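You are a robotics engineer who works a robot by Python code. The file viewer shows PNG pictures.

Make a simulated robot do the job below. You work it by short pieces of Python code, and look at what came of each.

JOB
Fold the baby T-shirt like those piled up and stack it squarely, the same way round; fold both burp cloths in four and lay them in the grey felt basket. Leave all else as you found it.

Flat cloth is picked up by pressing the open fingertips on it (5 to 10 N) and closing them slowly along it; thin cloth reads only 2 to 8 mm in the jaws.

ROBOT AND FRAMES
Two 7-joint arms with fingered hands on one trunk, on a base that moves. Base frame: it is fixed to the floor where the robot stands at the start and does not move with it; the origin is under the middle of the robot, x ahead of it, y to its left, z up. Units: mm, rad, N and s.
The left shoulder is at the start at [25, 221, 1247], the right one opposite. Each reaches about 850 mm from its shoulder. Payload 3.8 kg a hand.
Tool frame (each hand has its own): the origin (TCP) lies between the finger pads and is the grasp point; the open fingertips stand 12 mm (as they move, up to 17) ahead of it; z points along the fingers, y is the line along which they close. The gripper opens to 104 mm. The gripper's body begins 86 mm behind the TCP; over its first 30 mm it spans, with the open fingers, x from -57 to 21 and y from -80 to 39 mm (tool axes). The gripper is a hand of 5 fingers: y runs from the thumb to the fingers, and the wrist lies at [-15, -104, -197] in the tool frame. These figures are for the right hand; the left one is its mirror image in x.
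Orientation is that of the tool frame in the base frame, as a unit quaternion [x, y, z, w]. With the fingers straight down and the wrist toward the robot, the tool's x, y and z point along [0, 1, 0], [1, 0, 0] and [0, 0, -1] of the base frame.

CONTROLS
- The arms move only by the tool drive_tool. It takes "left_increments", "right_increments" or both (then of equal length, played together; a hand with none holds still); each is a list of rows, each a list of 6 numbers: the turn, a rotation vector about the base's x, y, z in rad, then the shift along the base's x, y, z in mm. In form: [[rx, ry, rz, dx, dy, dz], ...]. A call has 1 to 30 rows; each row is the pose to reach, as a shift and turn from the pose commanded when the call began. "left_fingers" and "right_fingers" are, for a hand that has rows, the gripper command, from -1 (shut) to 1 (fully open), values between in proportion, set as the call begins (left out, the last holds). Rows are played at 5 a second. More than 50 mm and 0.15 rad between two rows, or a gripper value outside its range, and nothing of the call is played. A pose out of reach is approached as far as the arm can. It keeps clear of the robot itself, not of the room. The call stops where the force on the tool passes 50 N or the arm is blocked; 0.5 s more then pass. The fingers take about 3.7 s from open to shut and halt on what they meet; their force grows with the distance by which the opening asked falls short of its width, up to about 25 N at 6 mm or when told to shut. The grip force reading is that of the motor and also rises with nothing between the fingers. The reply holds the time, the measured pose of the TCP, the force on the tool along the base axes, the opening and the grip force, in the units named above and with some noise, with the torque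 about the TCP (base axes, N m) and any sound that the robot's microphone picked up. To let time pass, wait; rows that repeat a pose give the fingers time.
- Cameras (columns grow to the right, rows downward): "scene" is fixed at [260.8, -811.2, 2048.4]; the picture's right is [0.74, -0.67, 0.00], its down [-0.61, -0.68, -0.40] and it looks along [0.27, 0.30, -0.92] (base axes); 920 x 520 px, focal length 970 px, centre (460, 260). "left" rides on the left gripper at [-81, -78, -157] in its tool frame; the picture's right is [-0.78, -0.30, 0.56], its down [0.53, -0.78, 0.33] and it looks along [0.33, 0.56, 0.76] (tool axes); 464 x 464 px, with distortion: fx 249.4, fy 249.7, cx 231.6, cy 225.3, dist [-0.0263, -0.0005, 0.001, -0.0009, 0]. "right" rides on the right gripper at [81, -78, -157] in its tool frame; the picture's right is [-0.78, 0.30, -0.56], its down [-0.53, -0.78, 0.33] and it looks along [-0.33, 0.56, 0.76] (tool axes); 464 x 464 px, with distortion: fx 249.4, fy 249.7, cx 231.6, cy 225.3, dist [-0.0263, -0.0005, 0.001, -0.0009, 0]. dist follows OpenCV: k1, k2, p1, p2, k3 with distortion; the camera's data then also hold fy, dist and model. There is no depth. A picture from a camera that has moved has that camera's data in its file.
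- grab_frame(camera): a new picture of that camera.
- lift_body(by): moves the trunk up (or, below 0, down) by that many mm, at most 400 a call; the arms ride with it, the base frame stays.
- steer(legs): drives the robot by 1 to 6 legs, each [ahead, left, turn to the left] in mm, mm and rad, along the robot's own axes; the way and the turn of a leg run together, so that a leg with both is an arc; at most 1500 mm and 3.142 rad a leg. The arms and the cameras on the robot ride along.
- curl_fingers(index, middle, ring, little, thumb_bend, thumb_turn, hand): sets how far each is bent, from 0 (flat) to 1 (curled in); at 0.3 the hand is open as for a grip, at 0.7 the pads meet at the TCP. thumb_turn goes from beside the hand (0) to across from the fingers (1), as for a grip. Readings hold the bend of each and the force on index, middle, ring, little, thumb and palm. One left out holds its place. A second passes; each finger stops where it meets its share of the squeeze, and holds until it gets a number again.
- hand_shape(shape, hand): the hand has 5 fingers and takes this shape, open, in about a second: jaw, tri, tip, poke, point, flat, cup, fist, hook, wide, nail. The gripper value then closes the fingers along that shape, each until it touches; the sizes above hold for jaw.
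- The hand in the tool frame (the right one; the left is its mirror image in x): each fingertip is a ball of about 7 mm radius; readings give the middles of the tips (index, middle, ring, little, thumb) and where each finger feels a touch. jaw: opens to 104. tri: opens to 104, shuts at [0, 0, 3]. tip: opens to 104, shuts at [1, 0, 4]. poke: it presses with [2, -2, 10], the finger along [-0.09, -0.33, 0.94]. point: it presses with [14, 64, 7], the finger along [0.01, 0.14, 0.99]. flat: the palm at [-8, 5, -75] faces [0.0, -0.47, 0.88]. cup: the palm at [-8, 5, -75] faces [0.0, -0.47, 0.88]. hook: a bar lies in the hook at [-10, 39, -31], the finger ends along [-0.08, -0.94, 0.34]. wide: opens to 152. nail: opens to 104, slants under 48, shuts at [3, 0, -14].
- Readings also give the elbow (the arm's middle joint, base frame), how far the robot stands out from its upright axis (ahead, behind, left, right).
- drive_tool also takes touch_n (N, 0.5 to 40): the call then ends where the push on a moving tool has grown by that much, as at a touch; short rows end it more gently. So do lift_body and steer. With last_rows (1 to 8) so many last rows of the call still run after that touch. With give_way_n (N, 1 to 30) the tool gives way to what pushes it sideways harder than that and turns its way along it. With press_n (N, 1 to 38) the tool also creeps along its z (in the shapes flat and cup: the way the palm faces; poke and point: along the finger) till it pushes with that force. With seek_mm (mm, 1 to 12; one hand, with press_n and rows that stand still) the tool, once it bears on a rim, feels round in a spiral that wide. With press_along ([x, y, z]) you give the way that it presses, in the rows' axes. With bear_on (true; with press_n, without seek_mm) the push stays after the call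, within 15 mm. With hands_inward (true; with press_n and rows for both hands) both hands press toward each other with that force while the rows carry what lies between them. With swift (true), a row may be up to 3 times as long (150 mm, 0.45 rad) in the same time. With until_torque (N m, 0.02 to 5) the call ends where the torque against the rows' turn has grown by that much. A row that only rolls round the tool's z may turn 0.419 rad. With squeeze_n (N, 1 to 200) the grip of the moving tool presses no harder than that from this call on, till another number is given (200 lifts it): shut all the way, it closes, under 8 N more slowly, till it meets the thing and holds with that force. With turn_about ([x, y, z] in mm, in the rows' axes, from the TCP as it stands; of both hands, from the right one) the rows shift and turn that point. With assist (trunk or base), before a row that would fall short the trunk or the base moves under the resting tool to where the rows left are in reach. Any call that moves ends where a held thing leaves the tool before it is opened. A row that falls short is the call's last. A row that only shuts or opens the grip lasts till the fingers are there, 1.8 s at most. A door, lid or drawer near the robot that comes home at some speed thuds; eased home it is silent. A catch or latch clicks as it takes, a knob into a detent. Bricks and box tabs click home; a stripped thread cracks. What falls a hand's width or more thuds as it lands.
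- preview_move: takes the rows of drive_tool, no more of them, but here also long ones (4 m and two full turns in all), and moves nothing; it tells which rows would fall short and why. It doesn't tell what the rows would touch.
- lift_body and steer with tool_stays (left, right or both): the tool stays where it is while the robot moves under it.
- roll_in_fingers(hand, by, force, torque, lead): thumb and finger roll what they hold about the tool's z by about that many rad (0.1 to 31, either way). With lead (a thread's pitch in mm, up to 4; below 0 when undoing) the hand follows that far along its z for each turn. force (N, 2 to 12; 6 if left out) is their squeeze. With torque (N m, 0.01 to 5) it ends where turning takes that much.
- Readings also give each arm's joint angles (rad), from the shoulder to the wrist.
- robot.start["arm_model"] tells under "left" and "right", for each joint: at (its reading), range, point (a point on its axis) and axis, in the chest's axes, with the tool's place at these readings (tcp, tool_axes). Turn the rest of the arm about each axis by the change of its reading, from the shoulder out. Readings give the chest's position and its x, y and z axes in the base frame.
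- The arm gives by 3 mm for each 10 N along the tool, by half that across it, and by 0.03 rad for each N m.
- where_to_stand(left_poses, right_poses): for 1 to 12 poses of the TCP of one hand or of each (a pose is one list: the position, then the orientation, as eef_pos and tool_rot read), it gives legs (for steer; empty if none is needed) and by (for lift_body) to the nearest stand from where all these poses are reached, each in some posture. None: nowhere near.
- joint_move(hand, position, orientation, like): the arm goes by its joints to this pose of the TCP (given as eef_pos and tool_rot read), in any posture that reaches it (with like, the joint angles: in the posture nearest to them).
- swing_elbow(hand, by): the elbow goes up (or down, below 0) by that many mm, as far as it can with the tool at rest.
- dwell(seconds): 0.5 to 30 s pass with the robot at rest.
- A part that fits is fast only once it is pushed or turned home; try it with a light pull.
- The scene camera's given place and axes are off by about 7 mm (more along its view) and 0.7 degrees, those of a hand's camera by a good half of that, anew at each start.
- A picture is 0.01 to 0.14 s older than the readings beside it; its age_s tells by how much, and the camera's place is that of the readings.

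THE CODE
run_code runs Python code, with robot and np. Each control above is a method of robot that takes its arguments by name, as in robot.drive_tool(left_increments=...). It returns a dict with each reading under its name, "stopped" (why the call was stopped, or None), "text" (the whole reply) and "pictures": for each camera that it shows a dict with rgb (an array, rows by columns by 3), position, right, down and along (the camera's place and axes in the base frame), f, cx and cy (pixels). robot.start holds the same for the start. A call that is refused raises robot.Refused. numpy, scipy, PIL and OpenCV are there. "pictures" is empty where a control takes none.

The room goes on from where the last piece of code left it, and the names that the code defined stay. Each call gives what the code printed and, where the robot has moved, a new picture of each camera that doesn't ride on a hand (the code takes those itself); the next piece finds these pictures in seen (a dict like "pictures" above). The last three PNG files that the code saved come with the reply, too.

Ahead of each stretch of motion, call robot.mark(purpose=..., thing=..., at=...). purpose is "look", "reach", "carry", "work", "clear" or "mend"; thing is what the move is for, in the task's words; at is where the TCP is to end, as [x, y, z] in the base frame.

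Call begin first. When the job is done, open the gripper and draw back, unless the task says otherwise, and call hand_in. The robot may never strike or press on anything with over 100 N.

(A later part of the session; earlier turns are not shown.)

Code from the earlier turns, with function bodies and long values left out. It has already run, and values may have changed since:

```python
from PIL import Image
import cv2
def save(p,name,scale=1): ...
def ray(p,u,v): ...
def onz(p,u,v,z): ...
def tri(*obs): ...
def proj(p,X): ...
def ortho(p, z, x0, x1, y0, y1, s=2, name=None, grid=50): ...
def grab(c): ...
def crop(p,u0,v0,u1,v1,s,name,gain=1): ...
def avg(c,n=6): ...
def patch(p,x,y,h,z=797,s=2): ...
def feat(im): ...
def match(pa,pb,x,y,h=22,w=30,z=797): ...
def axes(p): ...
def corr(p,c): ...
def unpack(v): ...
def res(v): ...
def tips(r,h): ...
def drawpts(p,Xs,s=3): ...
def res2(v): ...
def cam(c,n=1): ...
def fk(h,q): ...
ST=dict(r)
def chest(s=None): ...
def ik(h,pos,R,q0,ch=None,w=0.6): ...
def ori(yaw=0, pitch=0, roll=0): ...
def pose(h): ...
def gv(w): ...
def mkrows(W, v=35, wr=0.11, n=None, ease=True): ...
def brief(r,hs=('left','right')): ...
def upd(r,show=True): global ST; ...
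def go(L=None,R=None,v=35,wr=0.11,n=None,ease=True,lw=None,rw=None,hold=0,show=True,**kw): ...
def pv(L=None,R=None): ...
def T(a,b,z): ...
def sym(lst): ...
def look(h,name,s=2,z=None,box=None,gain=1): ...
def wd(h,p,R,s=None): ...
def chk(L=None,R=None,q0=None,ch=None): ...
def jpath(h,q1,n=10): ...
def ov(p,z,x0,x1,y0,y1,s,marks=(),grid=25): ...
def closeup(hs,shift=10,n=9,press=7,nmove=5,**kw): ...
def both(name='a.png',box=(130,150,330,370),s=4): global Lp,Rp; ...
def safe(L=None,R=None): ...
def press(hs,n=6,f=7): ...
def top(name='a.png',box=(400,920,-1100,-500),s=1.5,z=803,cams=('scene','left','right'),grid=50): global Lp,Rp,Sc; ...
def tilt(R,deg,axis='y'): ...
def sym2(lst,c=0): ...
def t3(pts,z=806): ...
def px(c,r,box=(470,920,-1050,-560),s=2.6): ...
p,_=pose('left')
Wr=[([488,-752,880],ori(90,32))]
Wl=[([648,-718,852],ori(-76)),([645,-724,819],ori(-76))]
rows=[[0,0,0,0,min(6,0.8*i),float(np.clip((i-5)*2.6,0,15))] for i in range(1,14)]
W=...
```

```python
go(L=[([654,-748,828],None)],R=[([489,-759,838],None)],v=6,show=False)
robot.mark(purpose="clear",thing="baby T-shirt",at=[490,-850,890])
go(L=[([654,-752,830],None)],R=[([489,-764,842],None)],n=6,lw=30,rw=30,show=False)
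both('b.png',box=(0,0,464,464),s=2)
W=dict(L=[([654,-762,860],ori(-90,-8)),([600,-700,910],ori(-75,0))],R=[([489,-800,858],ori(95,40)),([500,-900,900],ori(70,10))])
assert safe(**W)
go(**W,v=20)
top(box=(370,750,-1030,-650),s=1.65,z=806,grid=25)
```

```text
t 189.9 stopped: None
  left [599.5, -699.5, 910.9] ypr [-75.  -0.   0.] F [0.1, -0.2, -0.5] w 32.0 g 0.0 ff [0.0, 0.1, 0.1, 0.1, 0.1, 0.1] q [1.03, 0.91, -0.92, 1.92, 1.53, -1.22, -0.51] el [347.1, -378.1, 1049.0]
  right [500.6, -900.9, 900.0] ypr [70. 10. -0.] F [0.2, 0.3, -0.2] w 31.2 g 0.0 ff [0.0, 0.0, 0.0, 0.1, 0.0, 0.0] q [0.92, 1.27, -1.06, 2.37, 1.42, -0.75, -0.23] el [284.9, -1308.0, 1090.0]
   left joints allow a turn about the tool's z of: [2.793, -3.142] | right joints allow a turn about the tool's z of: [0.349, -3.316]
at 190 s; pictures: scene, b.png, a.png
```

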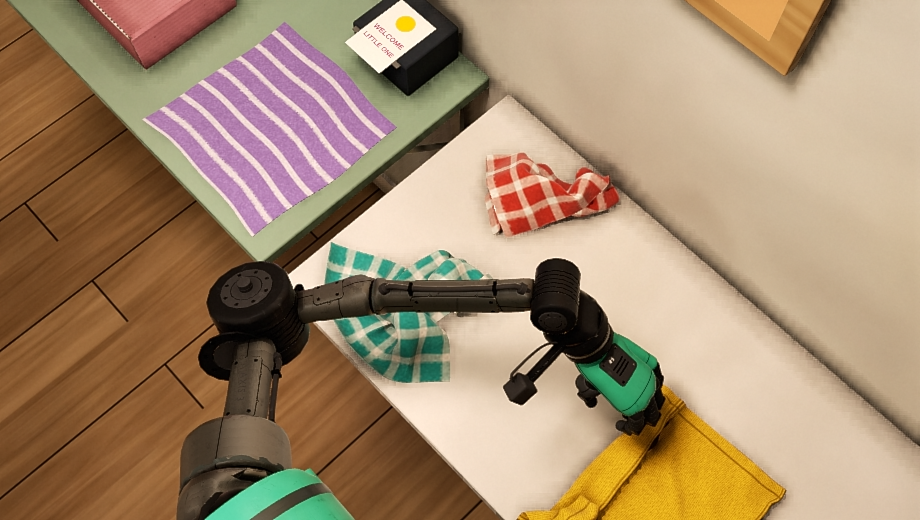

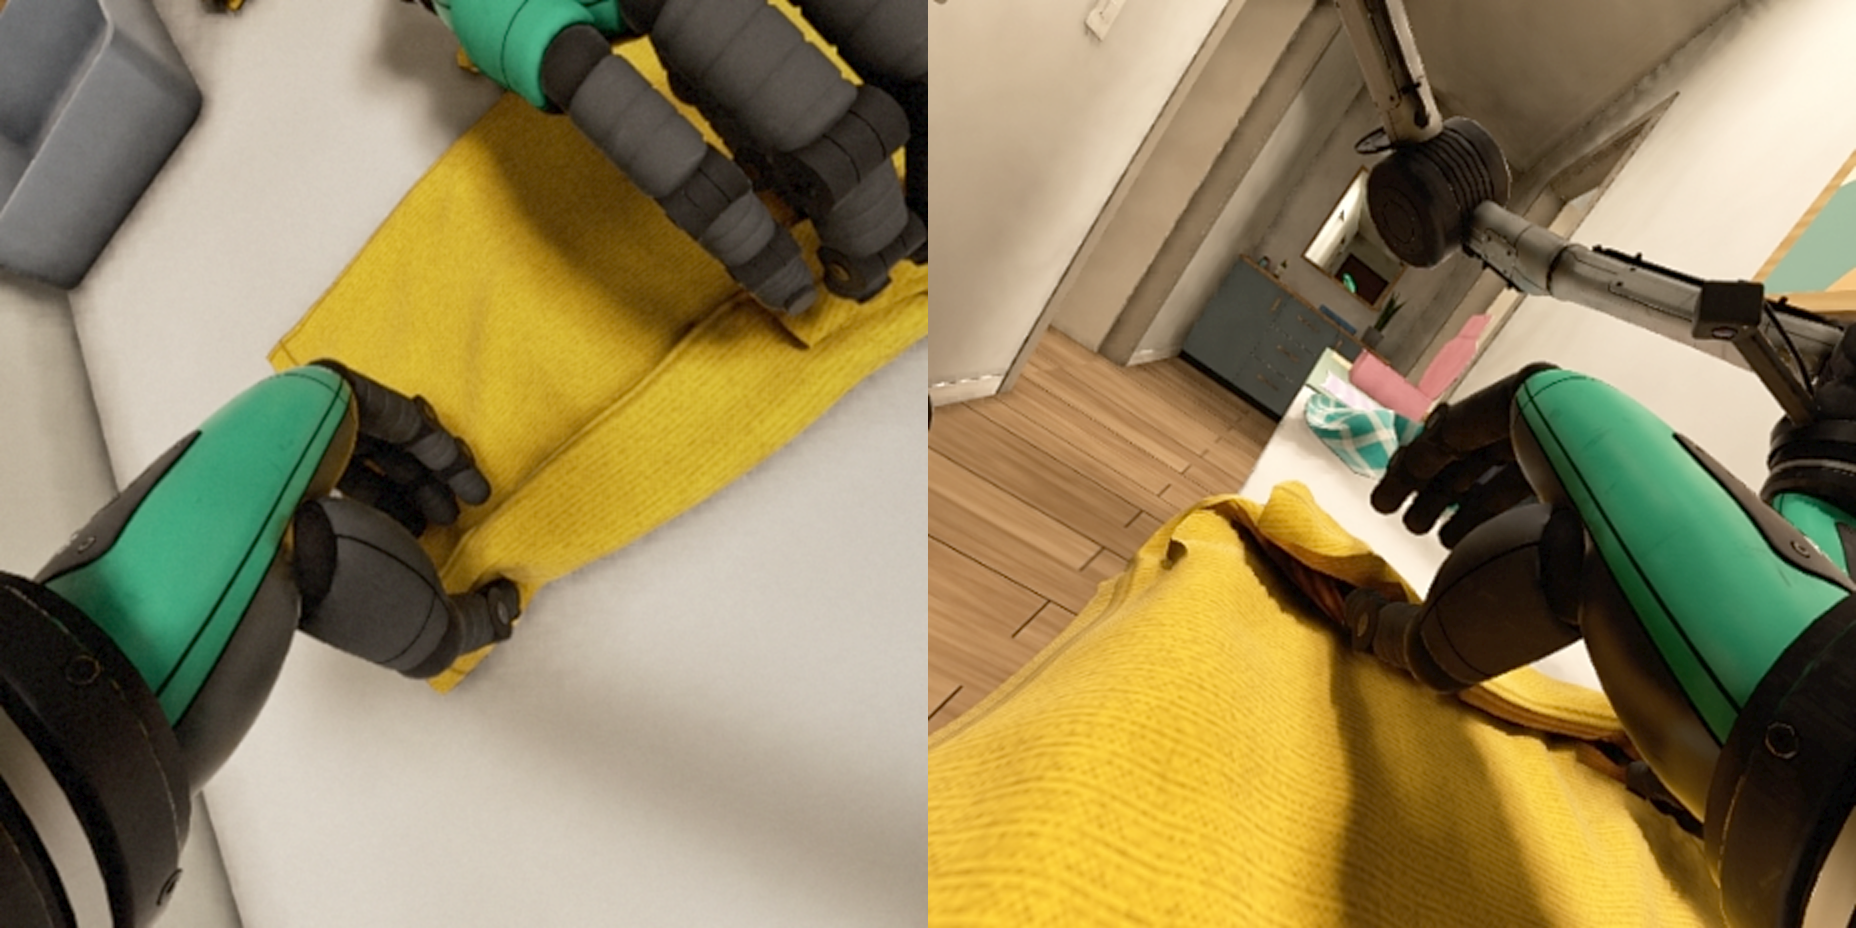

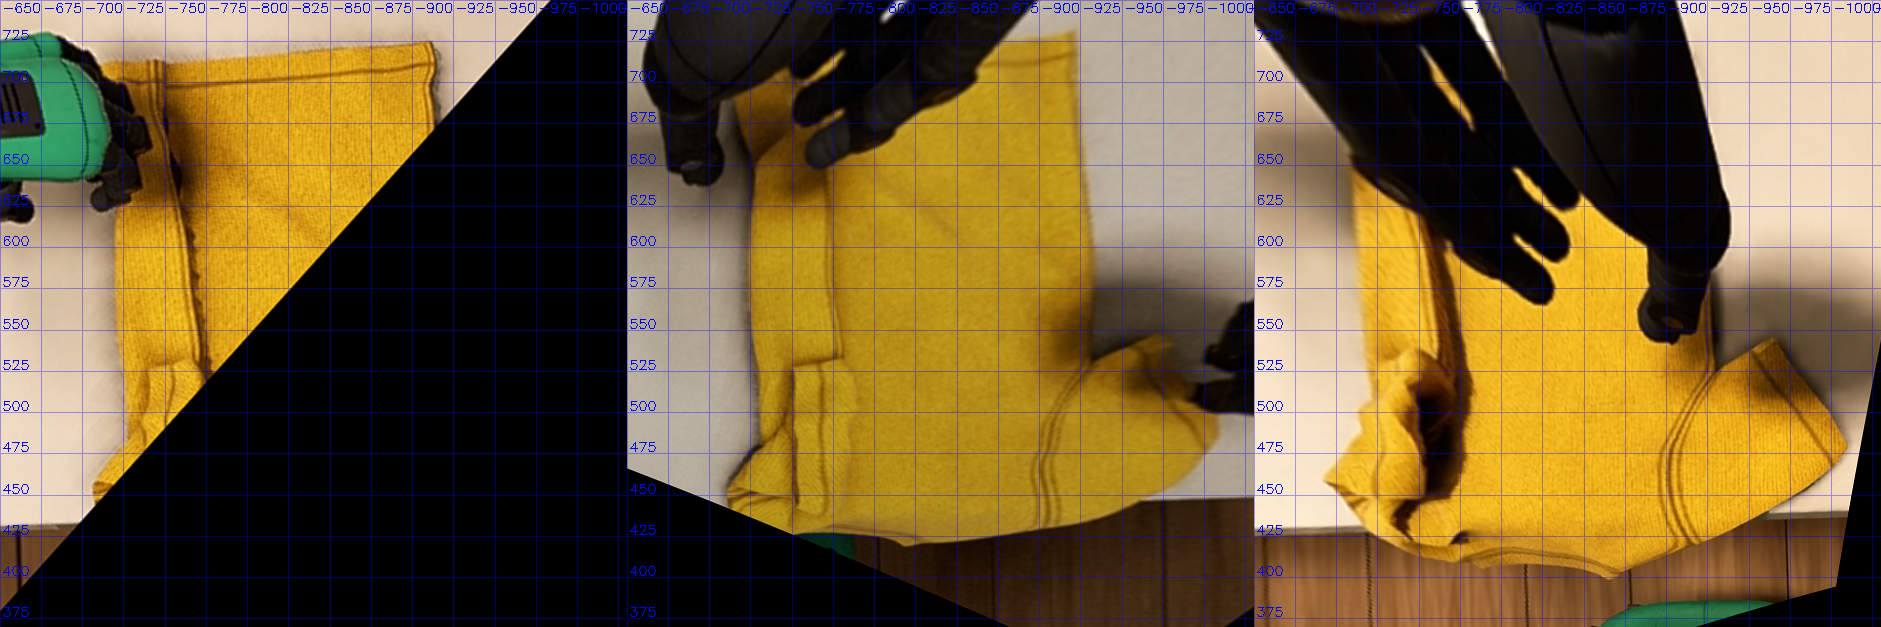

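```python
Sc,Lp,Rp=cam('scene',4),cam('left',6),cam('right',6)
def cropX(p,X,half,s,gain=1):
    u,v=proj(p,X);u,v=int(u),int(v);a=np.zeros((2*half,2*half,3),np.uint8)
    pad=np.pad(p['rgb'],((half*2,half*2),(half*2,half*2),(0,0)))
    a=pad[v+half:v+3*half,u+half:u+3*half]
    a=cv2.resize(a,None,fx=s,fy=s,interpolation=cv2.INTER_CUBIC)
    print('crop origin',u-half,v-half,'scale',s)
    return np.clip(a*float(gain),0,255).astype(np.uint8)
Image.fromarray(np.hstack([cropX(Lp,[480,-745,815],70,6,1.2),cropX(Rp,[470,-745,815],70,6)])).save('a.png')
```

```text
crop origin 327 140 scale 6
crop origin 87 103 scale 6
at 190 s; pictures: a.png
```

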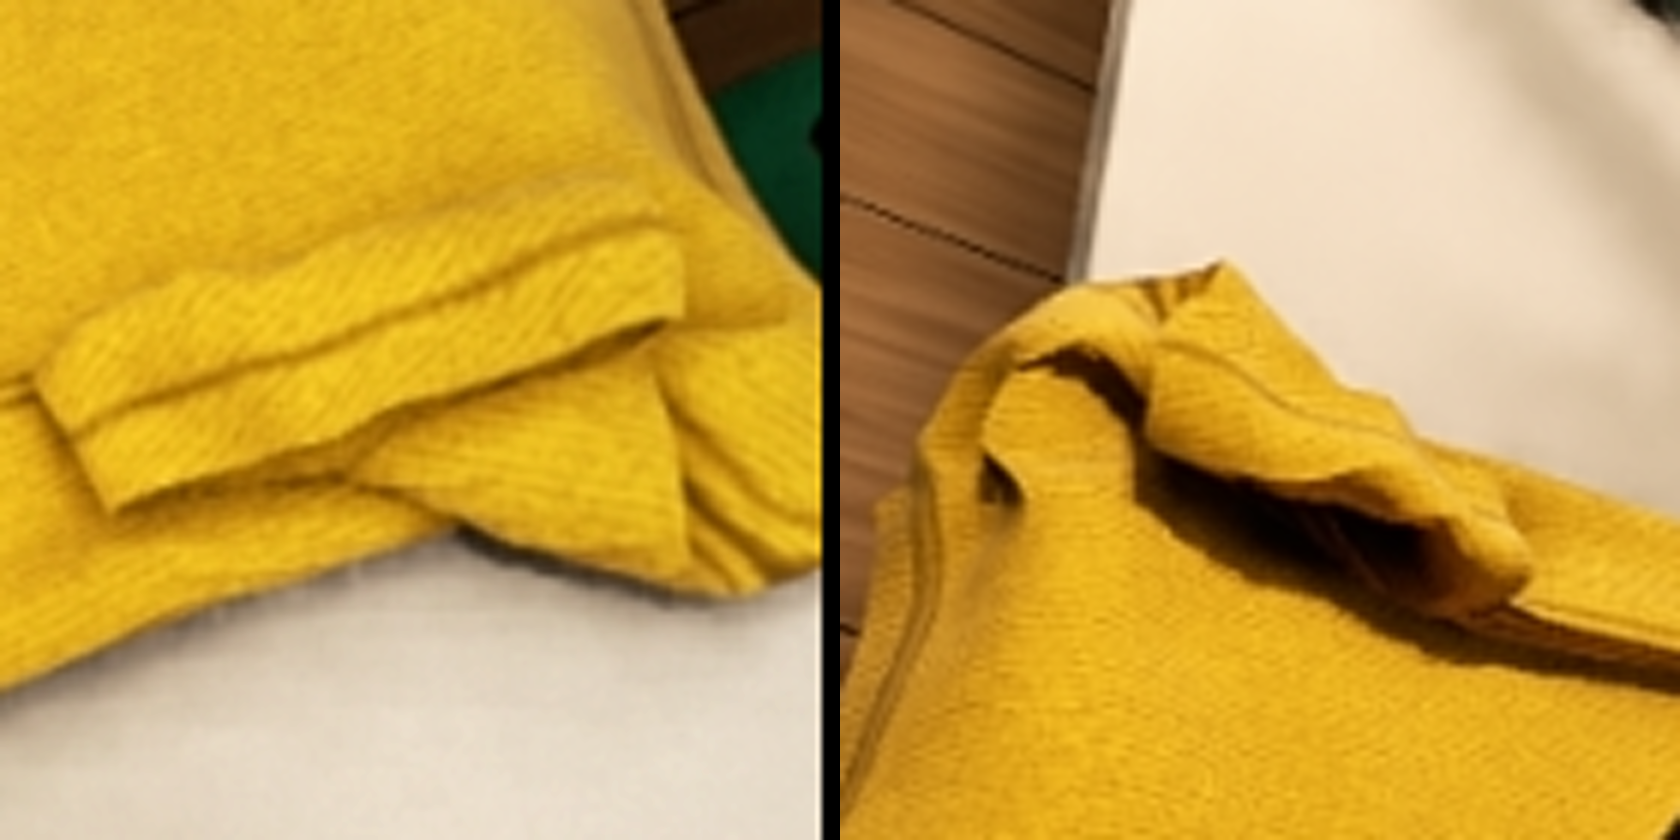

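```python
robot.mark(purpose="mend",thing="baby T-shirt (left cuff)",at=[468,-825,835])
Wr=[([470,-790,880],ori(86)),([464,-757,855],ori(90)),([464,-757,823],ori(90))]
assert safe(R=Wr)
go(R=Wr,v=16,rw=50,show=False)
both('b.png',box=(0,0,464,464),s=2)
rows=[[0,0,0,0,-min(19,2.1*i),float(np.clip((i-4)*3.4,0,17))] for i in range(1,12)]
upd(robot.drive_tool(right_increments=rows,right_fingers=-1));print(ST['right_fingertips'])
both(box=(0,0,464,464),s=2)
```

```text
t 195.8 stopped: None
  left [599.9, -699.7, 910.7] ypr [-75.  -0.  -0.] F [0.2, -0.3, -0.6] w 32.0 g 0.0 ff [0.0, 0.0, 0.1, 0.0, 0.1, 0.0] q [1.03, 0.9, -0.92, 1.91, 1.53, -1.22, -0.51] el [348.1, -378.1, 1049.1]
  right [463.7, -775.1, 840.2] ypr [90.  0.  0.] F [0.3, 0.3, -0.1] w 0.0 g 24.5 ff [0.0, 0.0, 0.1, 0.1, 0.1, 0.1] q [1.04, 0.68, -1.31, 2.14, 1.19, -1.05, -0.22] el [392.0, -1197.2, 1014.0]
   right joints allow a turn about the tool's z of: [1.571, -3.142]
[[6.9, 4.1, 4.3], [-11.0, 4.2, 3.8], [-28.2, 0.0, 0.7], [-43.0, 2.0, -11.5], [-0.8, -10.1, 3.3]]
at 196 s; pictures: scene, b.png, a.png
```

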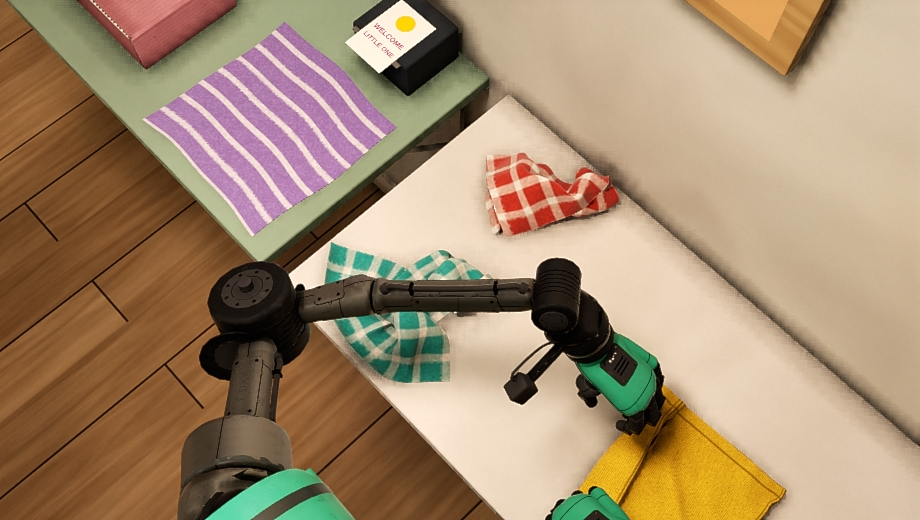

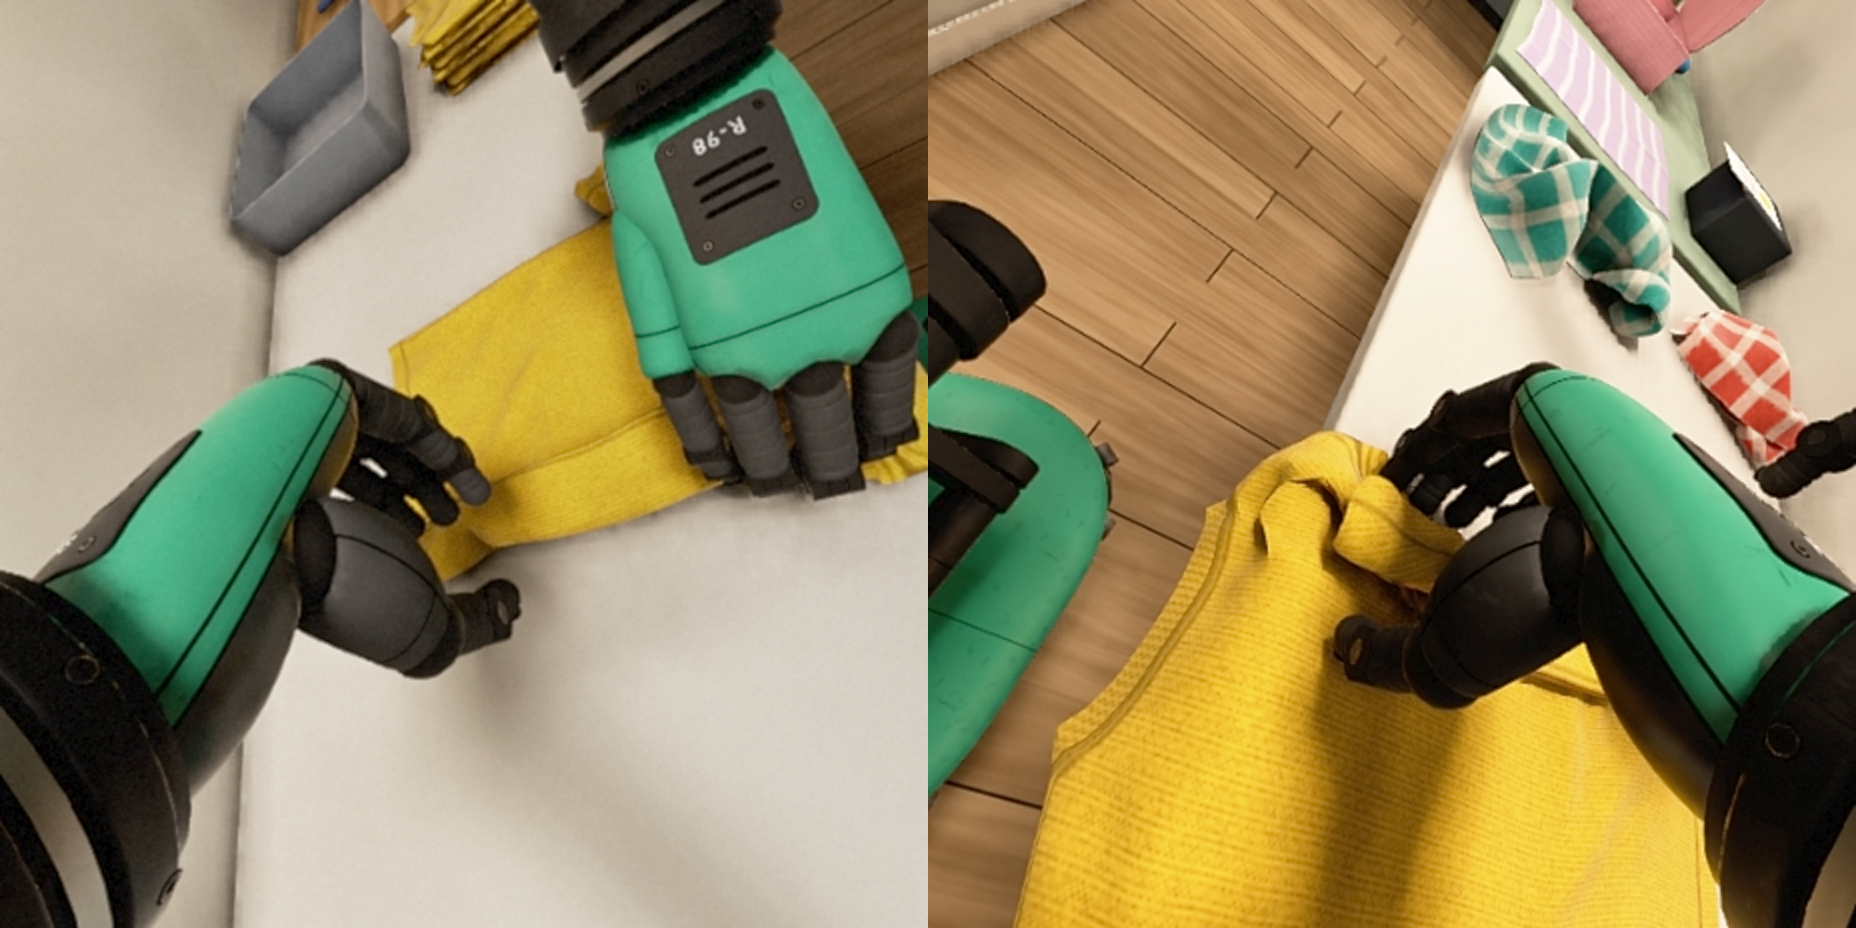

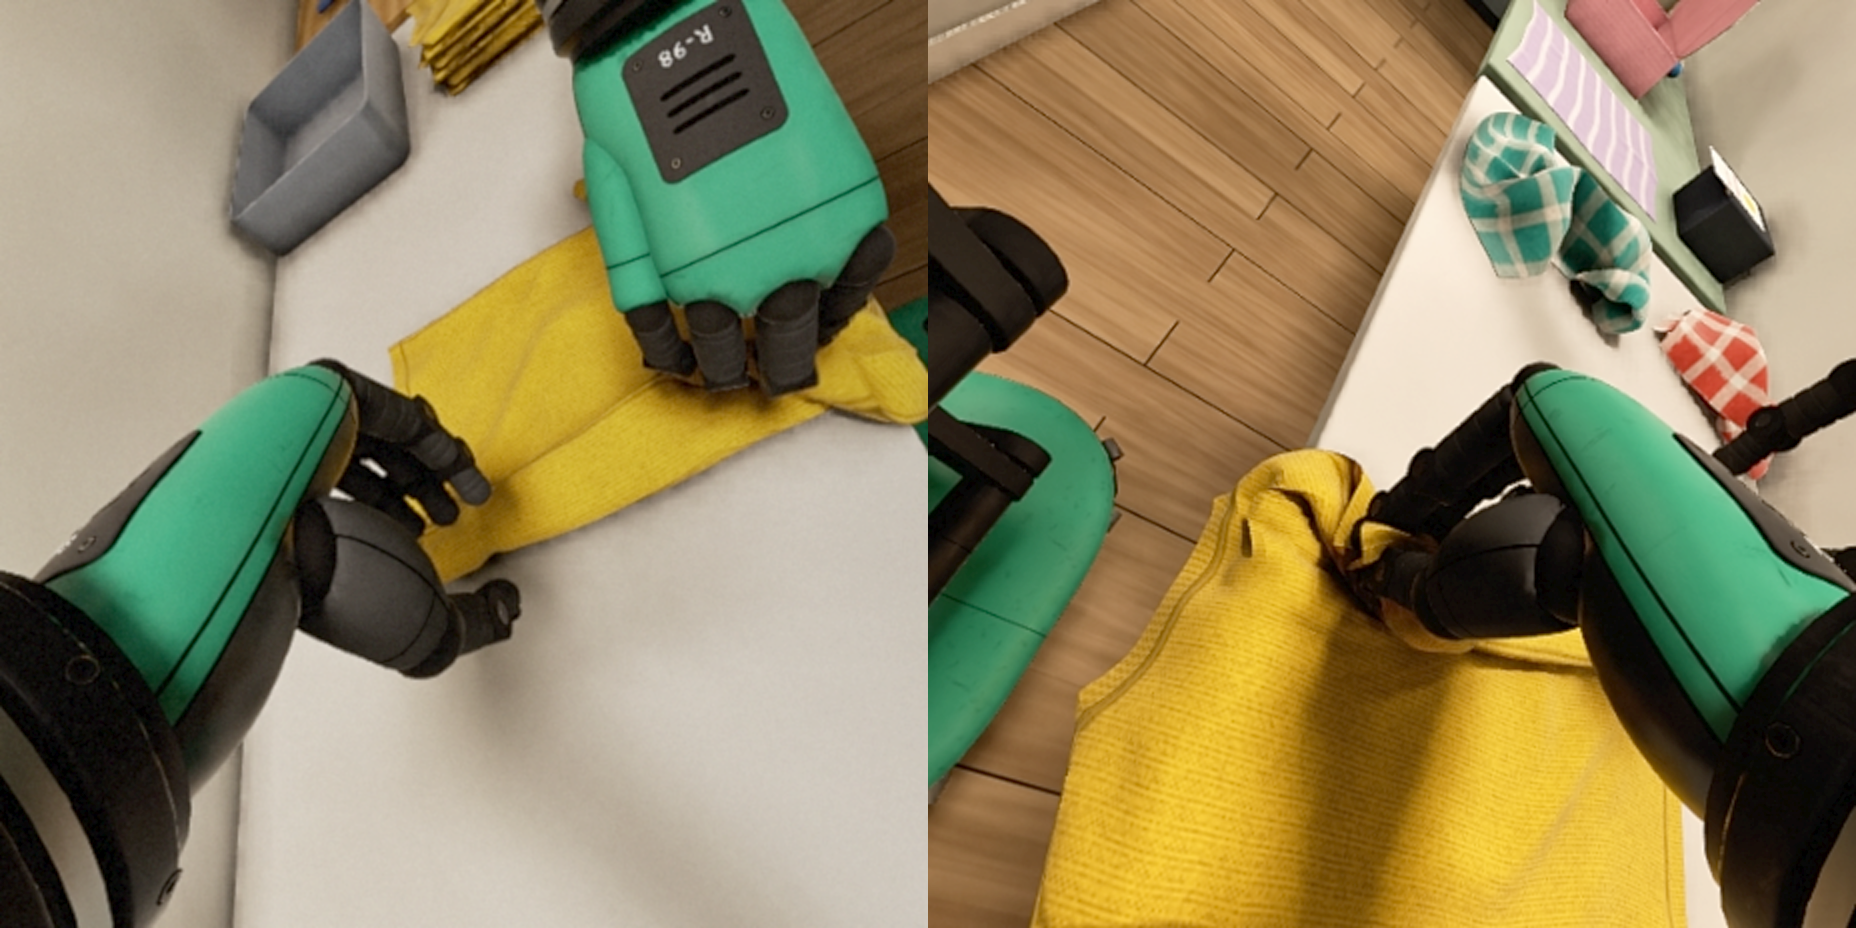

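```python
Wr=[([470,-790,848],ori(97,18)),([480,-806,838],ori(105,38))]
assert safe(R=Wr)
go(R=Wr,v=8,wr=0.08)
both(box=(0,0,464,464),s=2)
top('b.png',box=(380,750,-950,-650),s=2.4,z=808,grid=25,cams=('scene','left'))
```

```text
t 198.7 stopped: None
  left [600.0, -699.7, 910.6] ypr [-75.  -0.  -0.] F [0.3, -0.1, -0.8] w 32.0 g 0.1 ff [0.0, 0.1, 0.1, 0.1, 0.1, 0.0] q [1.03, 0.9, -0.92, 1.91, 1.53, -1.22, -0.51] el [347.9, -378.0, 1048.1]
  right [480.3, -806.7, 838.5] ypr [105.  38.   0.] F [-0.3, 0.8, -0.9] w 0.0 g 25.0 ff [0.1, 0.0, 0.1, 0.0, 0.1, 0.0] q [0.66, 0.82, -1.0, 1.84, 2.19, -0.96, -1.5] el [317.9, -1233.1, 978.2]
   right joints allow a turn about the tool's z of: [0.698, -2.269]
at 199 s; pictures: scene, a.png, b.png
```

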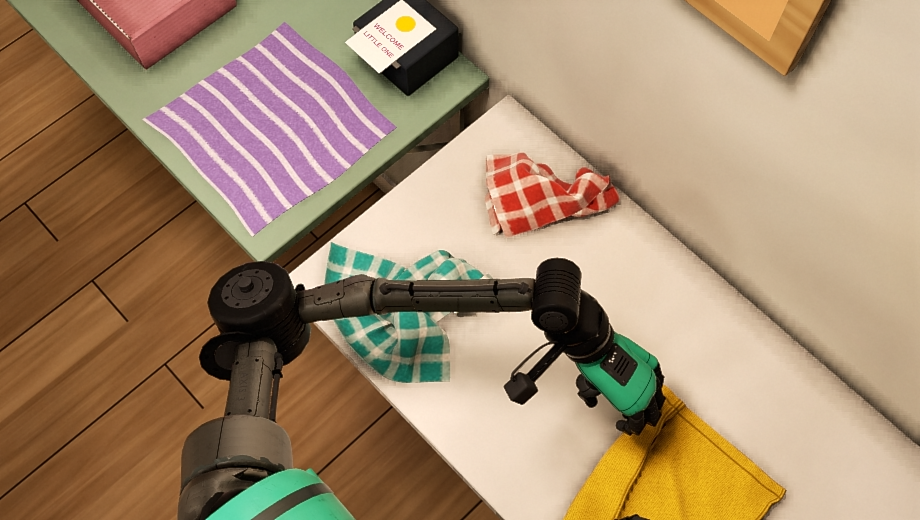

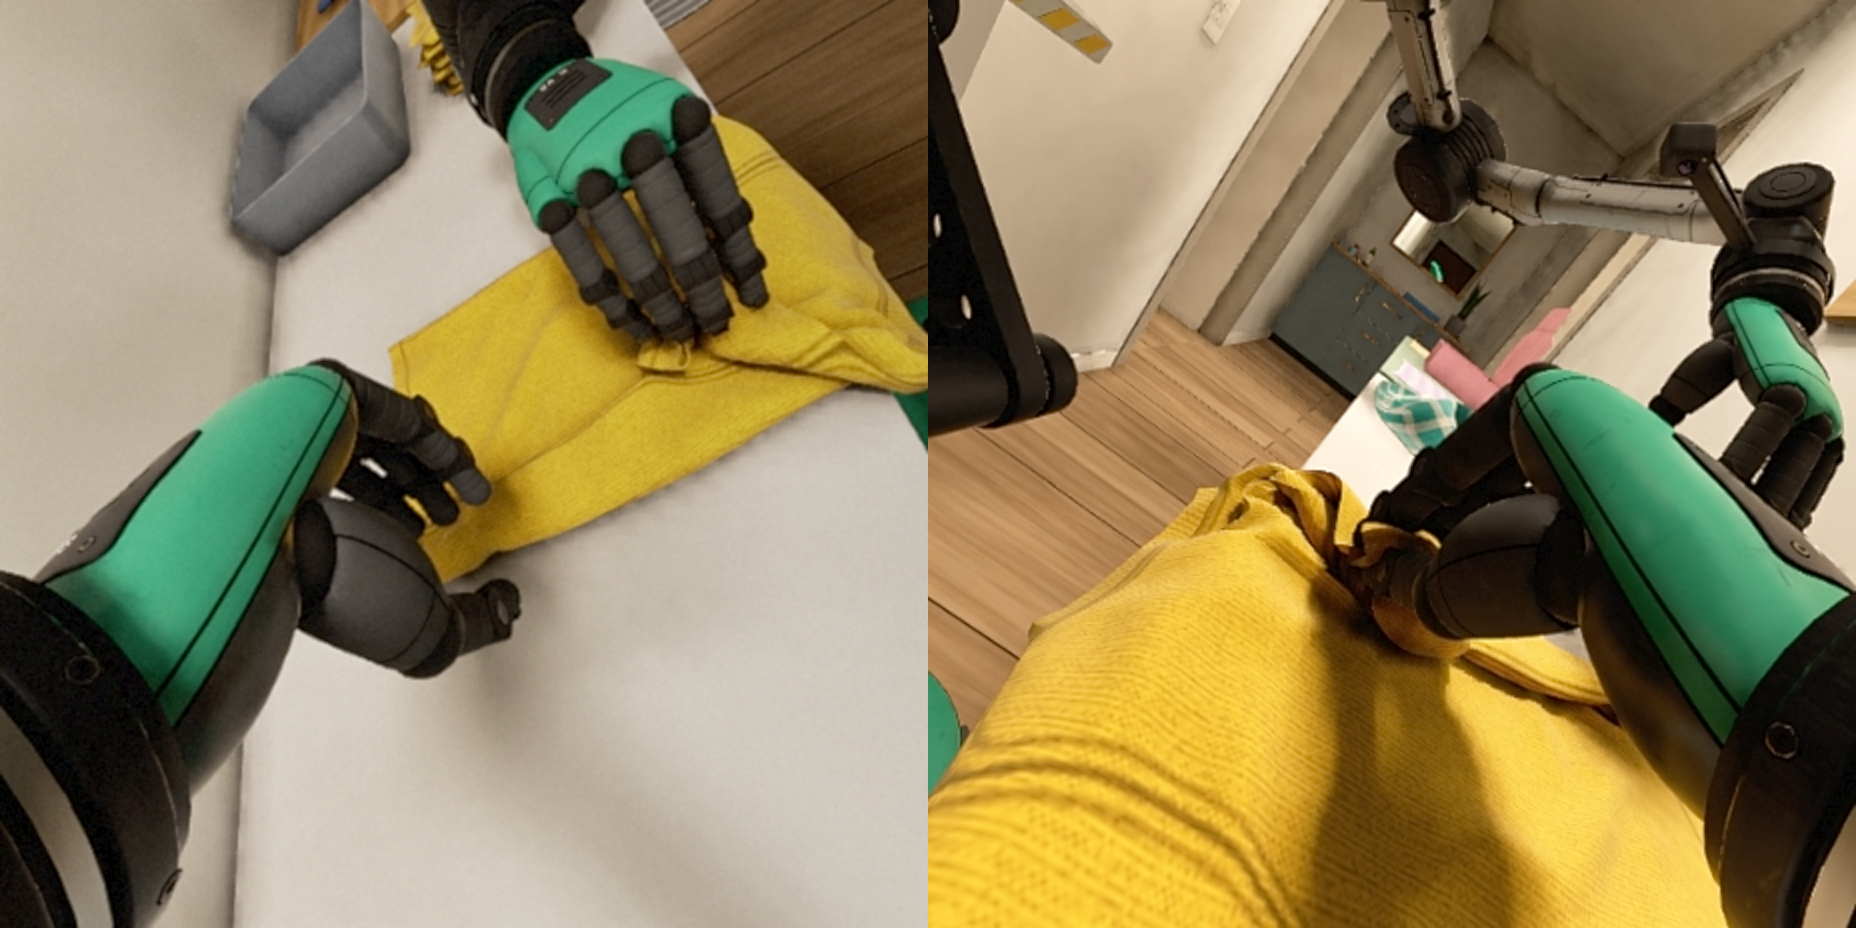

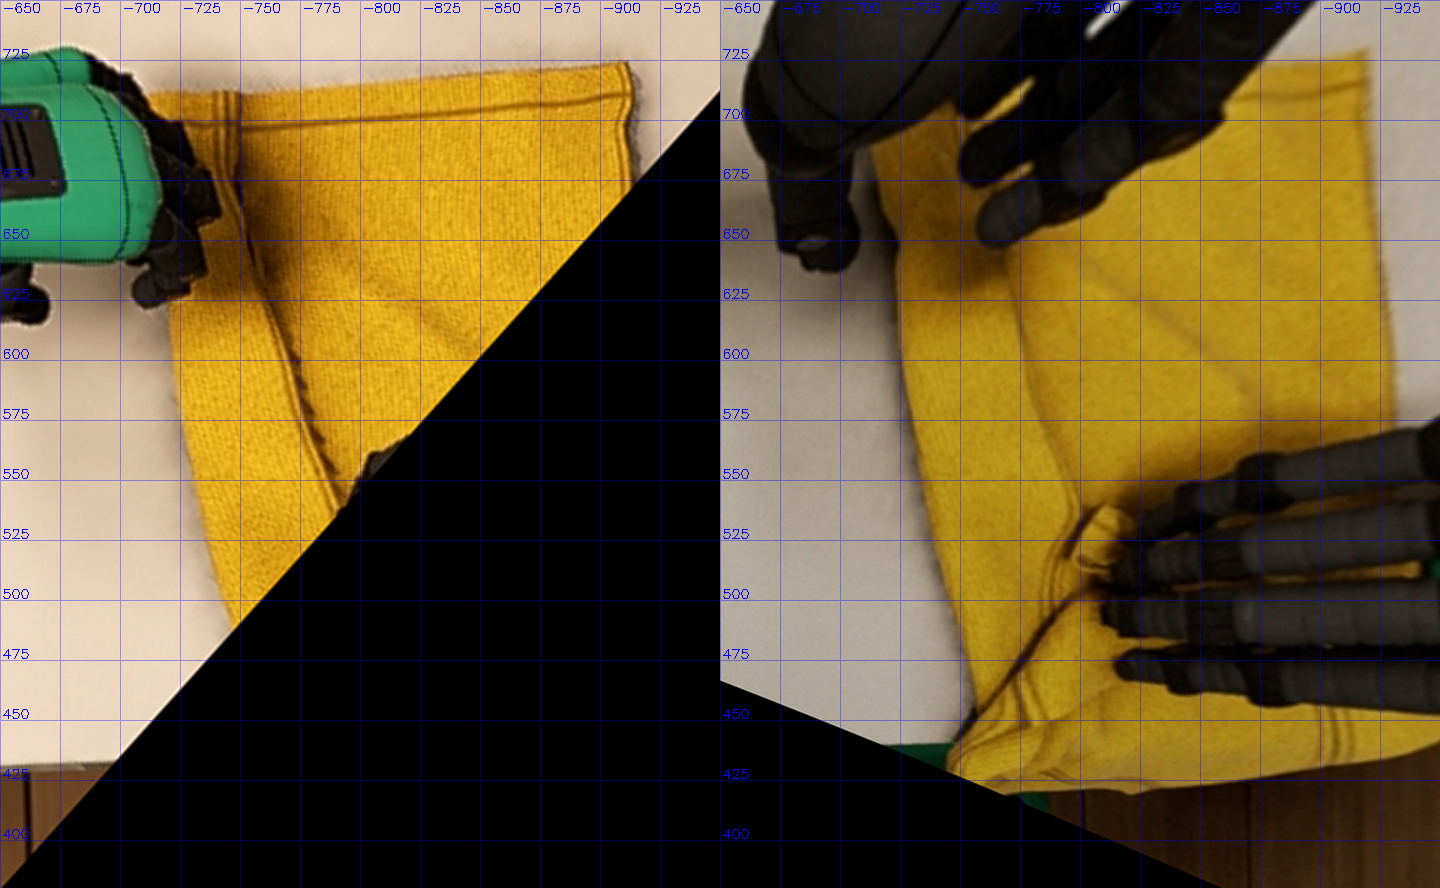

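```python
Wr=[([474,-774,836],ori(98,30))]
go(R=Wr,v=7,wr=0.06,show=False)
go(R=[([474,-779,841],None)],n=6,rw=32,show=False)
Wr=[([476,-800,868],ori(92,22)),([500,-870,890],ori(70,0))]
assert safe(R=Wr)
go(R=Wr,v=18)
top('b.png',box=(370,750,-1030,-650),s=1.65,z=808,grid=25)
Sc,Lp,Rp=cam('scene',4),cam('left',6),cam('right',6)
Image.fromarray(np.hstack([cropX(Lp,[480,-745,815],75,6,1.2),cropX(Rp,[470,-755,815],75,6)])).save('a.png')
```

```text
t 204.2 stopped: None
  left [599.8, -699.7, 910.6] ypr [-75.  -0.  -0.] F [0.2, -0.2, -0.7] w 32.0 g 0.2 ff [0.0, 0.0, 0.0, 0.0, 0.1, 0.0] q [1.03, 0.9, -0.92, 1.91, 1.53, -1.22, -0.51] el [347.0, -377.8, 1049.1]
  right [500.2, -871.0, 890.1] ypr [70. -0. -0.] F [0.1, -0.1, 0.1] w 33.0 g 0.0 ff [0.0, 0.0, 0.0, 0.0, 0.0, 0.0] q [1.11, 1.04, -1.21, 2.33, 1.24, -1.01, 0.02] el [343.1, -1274.2, 1071.0]
   right joints allow a turn about the tool's z of: [2.443, -3.316]
crop origin 321 135 scale 6
crop origin 94 104 scale 6
at 204 s; pictures: scene, b.png, a.png
```

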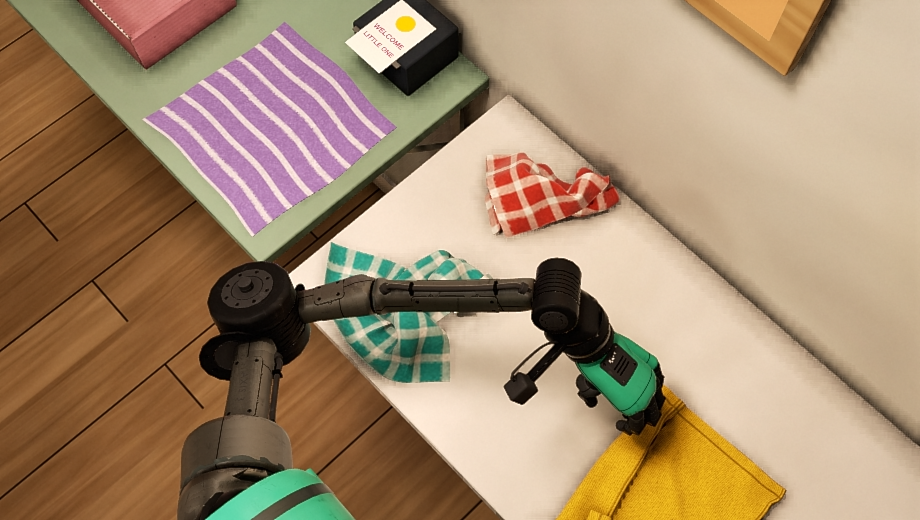

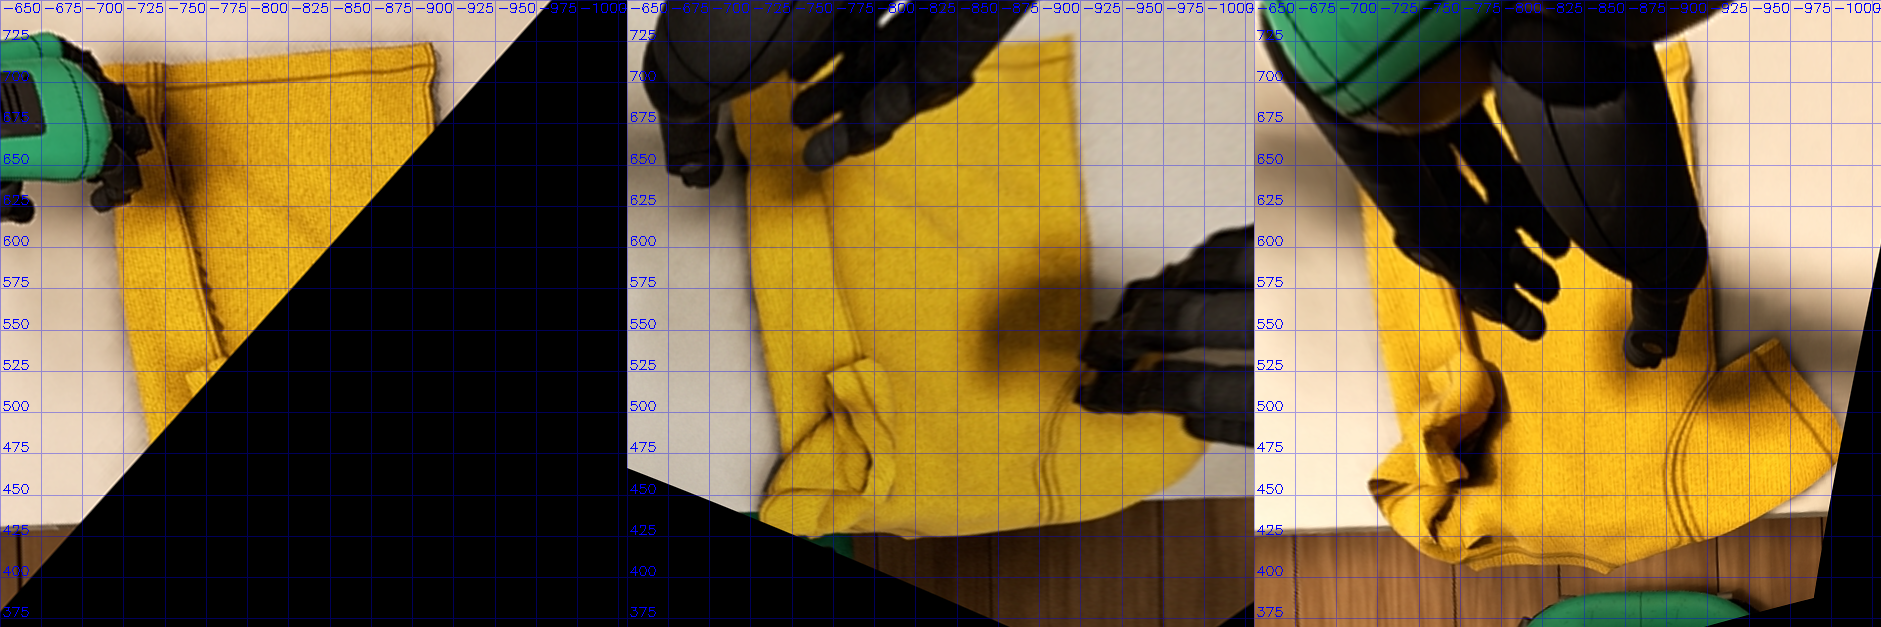

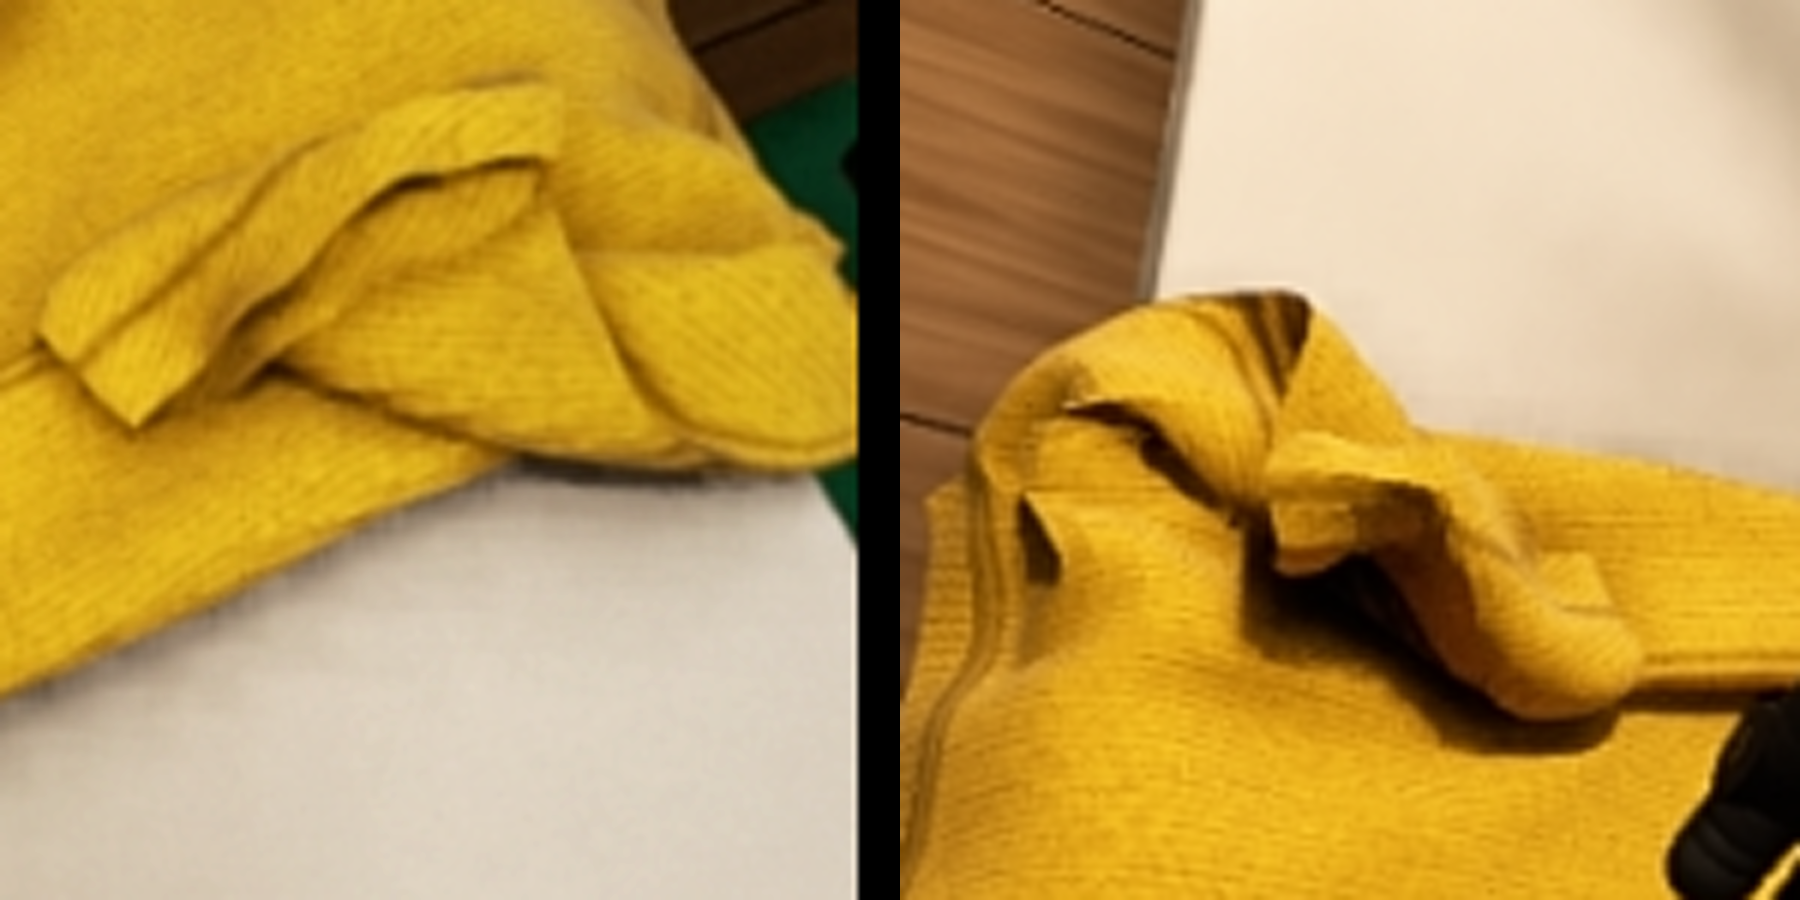

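```python
def LR(l,r,ol=(321,135),orr=(94,104),s=6): return tri((Lp,ol[0]+l[0]/s-.5,ol[1]+l[1]/s-.5),(Rp,orr[0]+(r[0]-900)/s-.5,orr[1]+r[1]/s-.5))
print('tip',LR((558,160),(1290,435)),'band end',LR((562,95),(1268,470)),'mid',LR((400,182),(1400,450)),'low corner',LR((135,425),(1592,555)))
print('bulge',LR((690,465),(1312,295)))
```

```text
tip (array([ 453.8, -772.9,  839.3]), [2.4, 2.4]) band end (array([ 450.4, -781.7,  841.2]), [2.0, 2.0]) mid (array([ 471.8, -774. ,  846.4]), [4.2, 4.2]) low corner (array([ 519.8, -764. ,  820.6]), [2.2, 2.2])
bulge (array([ 455.7, -730.3,  823.4]), [0.0, 0.0])
at 204 s; pictures: none, as the robot has not moved
```

```python
robot.mark(purpose="mend",thing="baby T-shirt (left cuff)",at=[459,-783,845])
Wr=[([470,-800,880],ori(84)),([459,-778,865],ori(90)),([459,-778,840],ori(90))]
assert safe(R=Wr)
go(R=Wr,v=14,rw=36,show=False)
both('b.png',box=(0,0,464,464),s=2)
rows=[[0,0,0,0,-min(5,1*i),float(np.clip((i-3)*2.5,0,7))] for i in range(1,10)]
upd(robot.drive_tool(right_increments=rows,right_fingers=-1));print(ST['right_fingertips'])
both(box=(0,0,464,464),s=2)
```

```text
t 210.5 stopped: None
  left [599.8, -699.7, 910.7] ypr [-75.  -0.  -0.] F [0.2, -0.1, -0.7] w 32.0 g 0.0 ff [0.0, 0.1, 0.1, 0.1, 0.1, 0.1] q [1.03, 0.9, -0.92, 1.91, 1.53, -1.22, -0.52] el [347.0, -377.8, 1049.1]
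  right [458.9, -782.2, 846.5] ypr [90. -0.  0.] F [0.0, 0.1, -0.2] w 0.0 g 24.7 ff [0.0, 0.0, 0.0, 0.0, 0.0, 0.0] q [1.1, 0.72, -1.35, 2.18, 1.21, -1.02, -0.19] el [392.9, -1206.1, 1028.1]
   right joints allow a turn about the tool's z of: [1.571, -3.142]
[[6.0, 3.0, 4.1], [-13.2, 3.0, 4.0], [-27.0, 0.2, 1.4], [-42.3, 1.5, -11.7], [-1.9, -6.8, 3.7]]
at 211 s; pictures: scene, b.png, a.png
```

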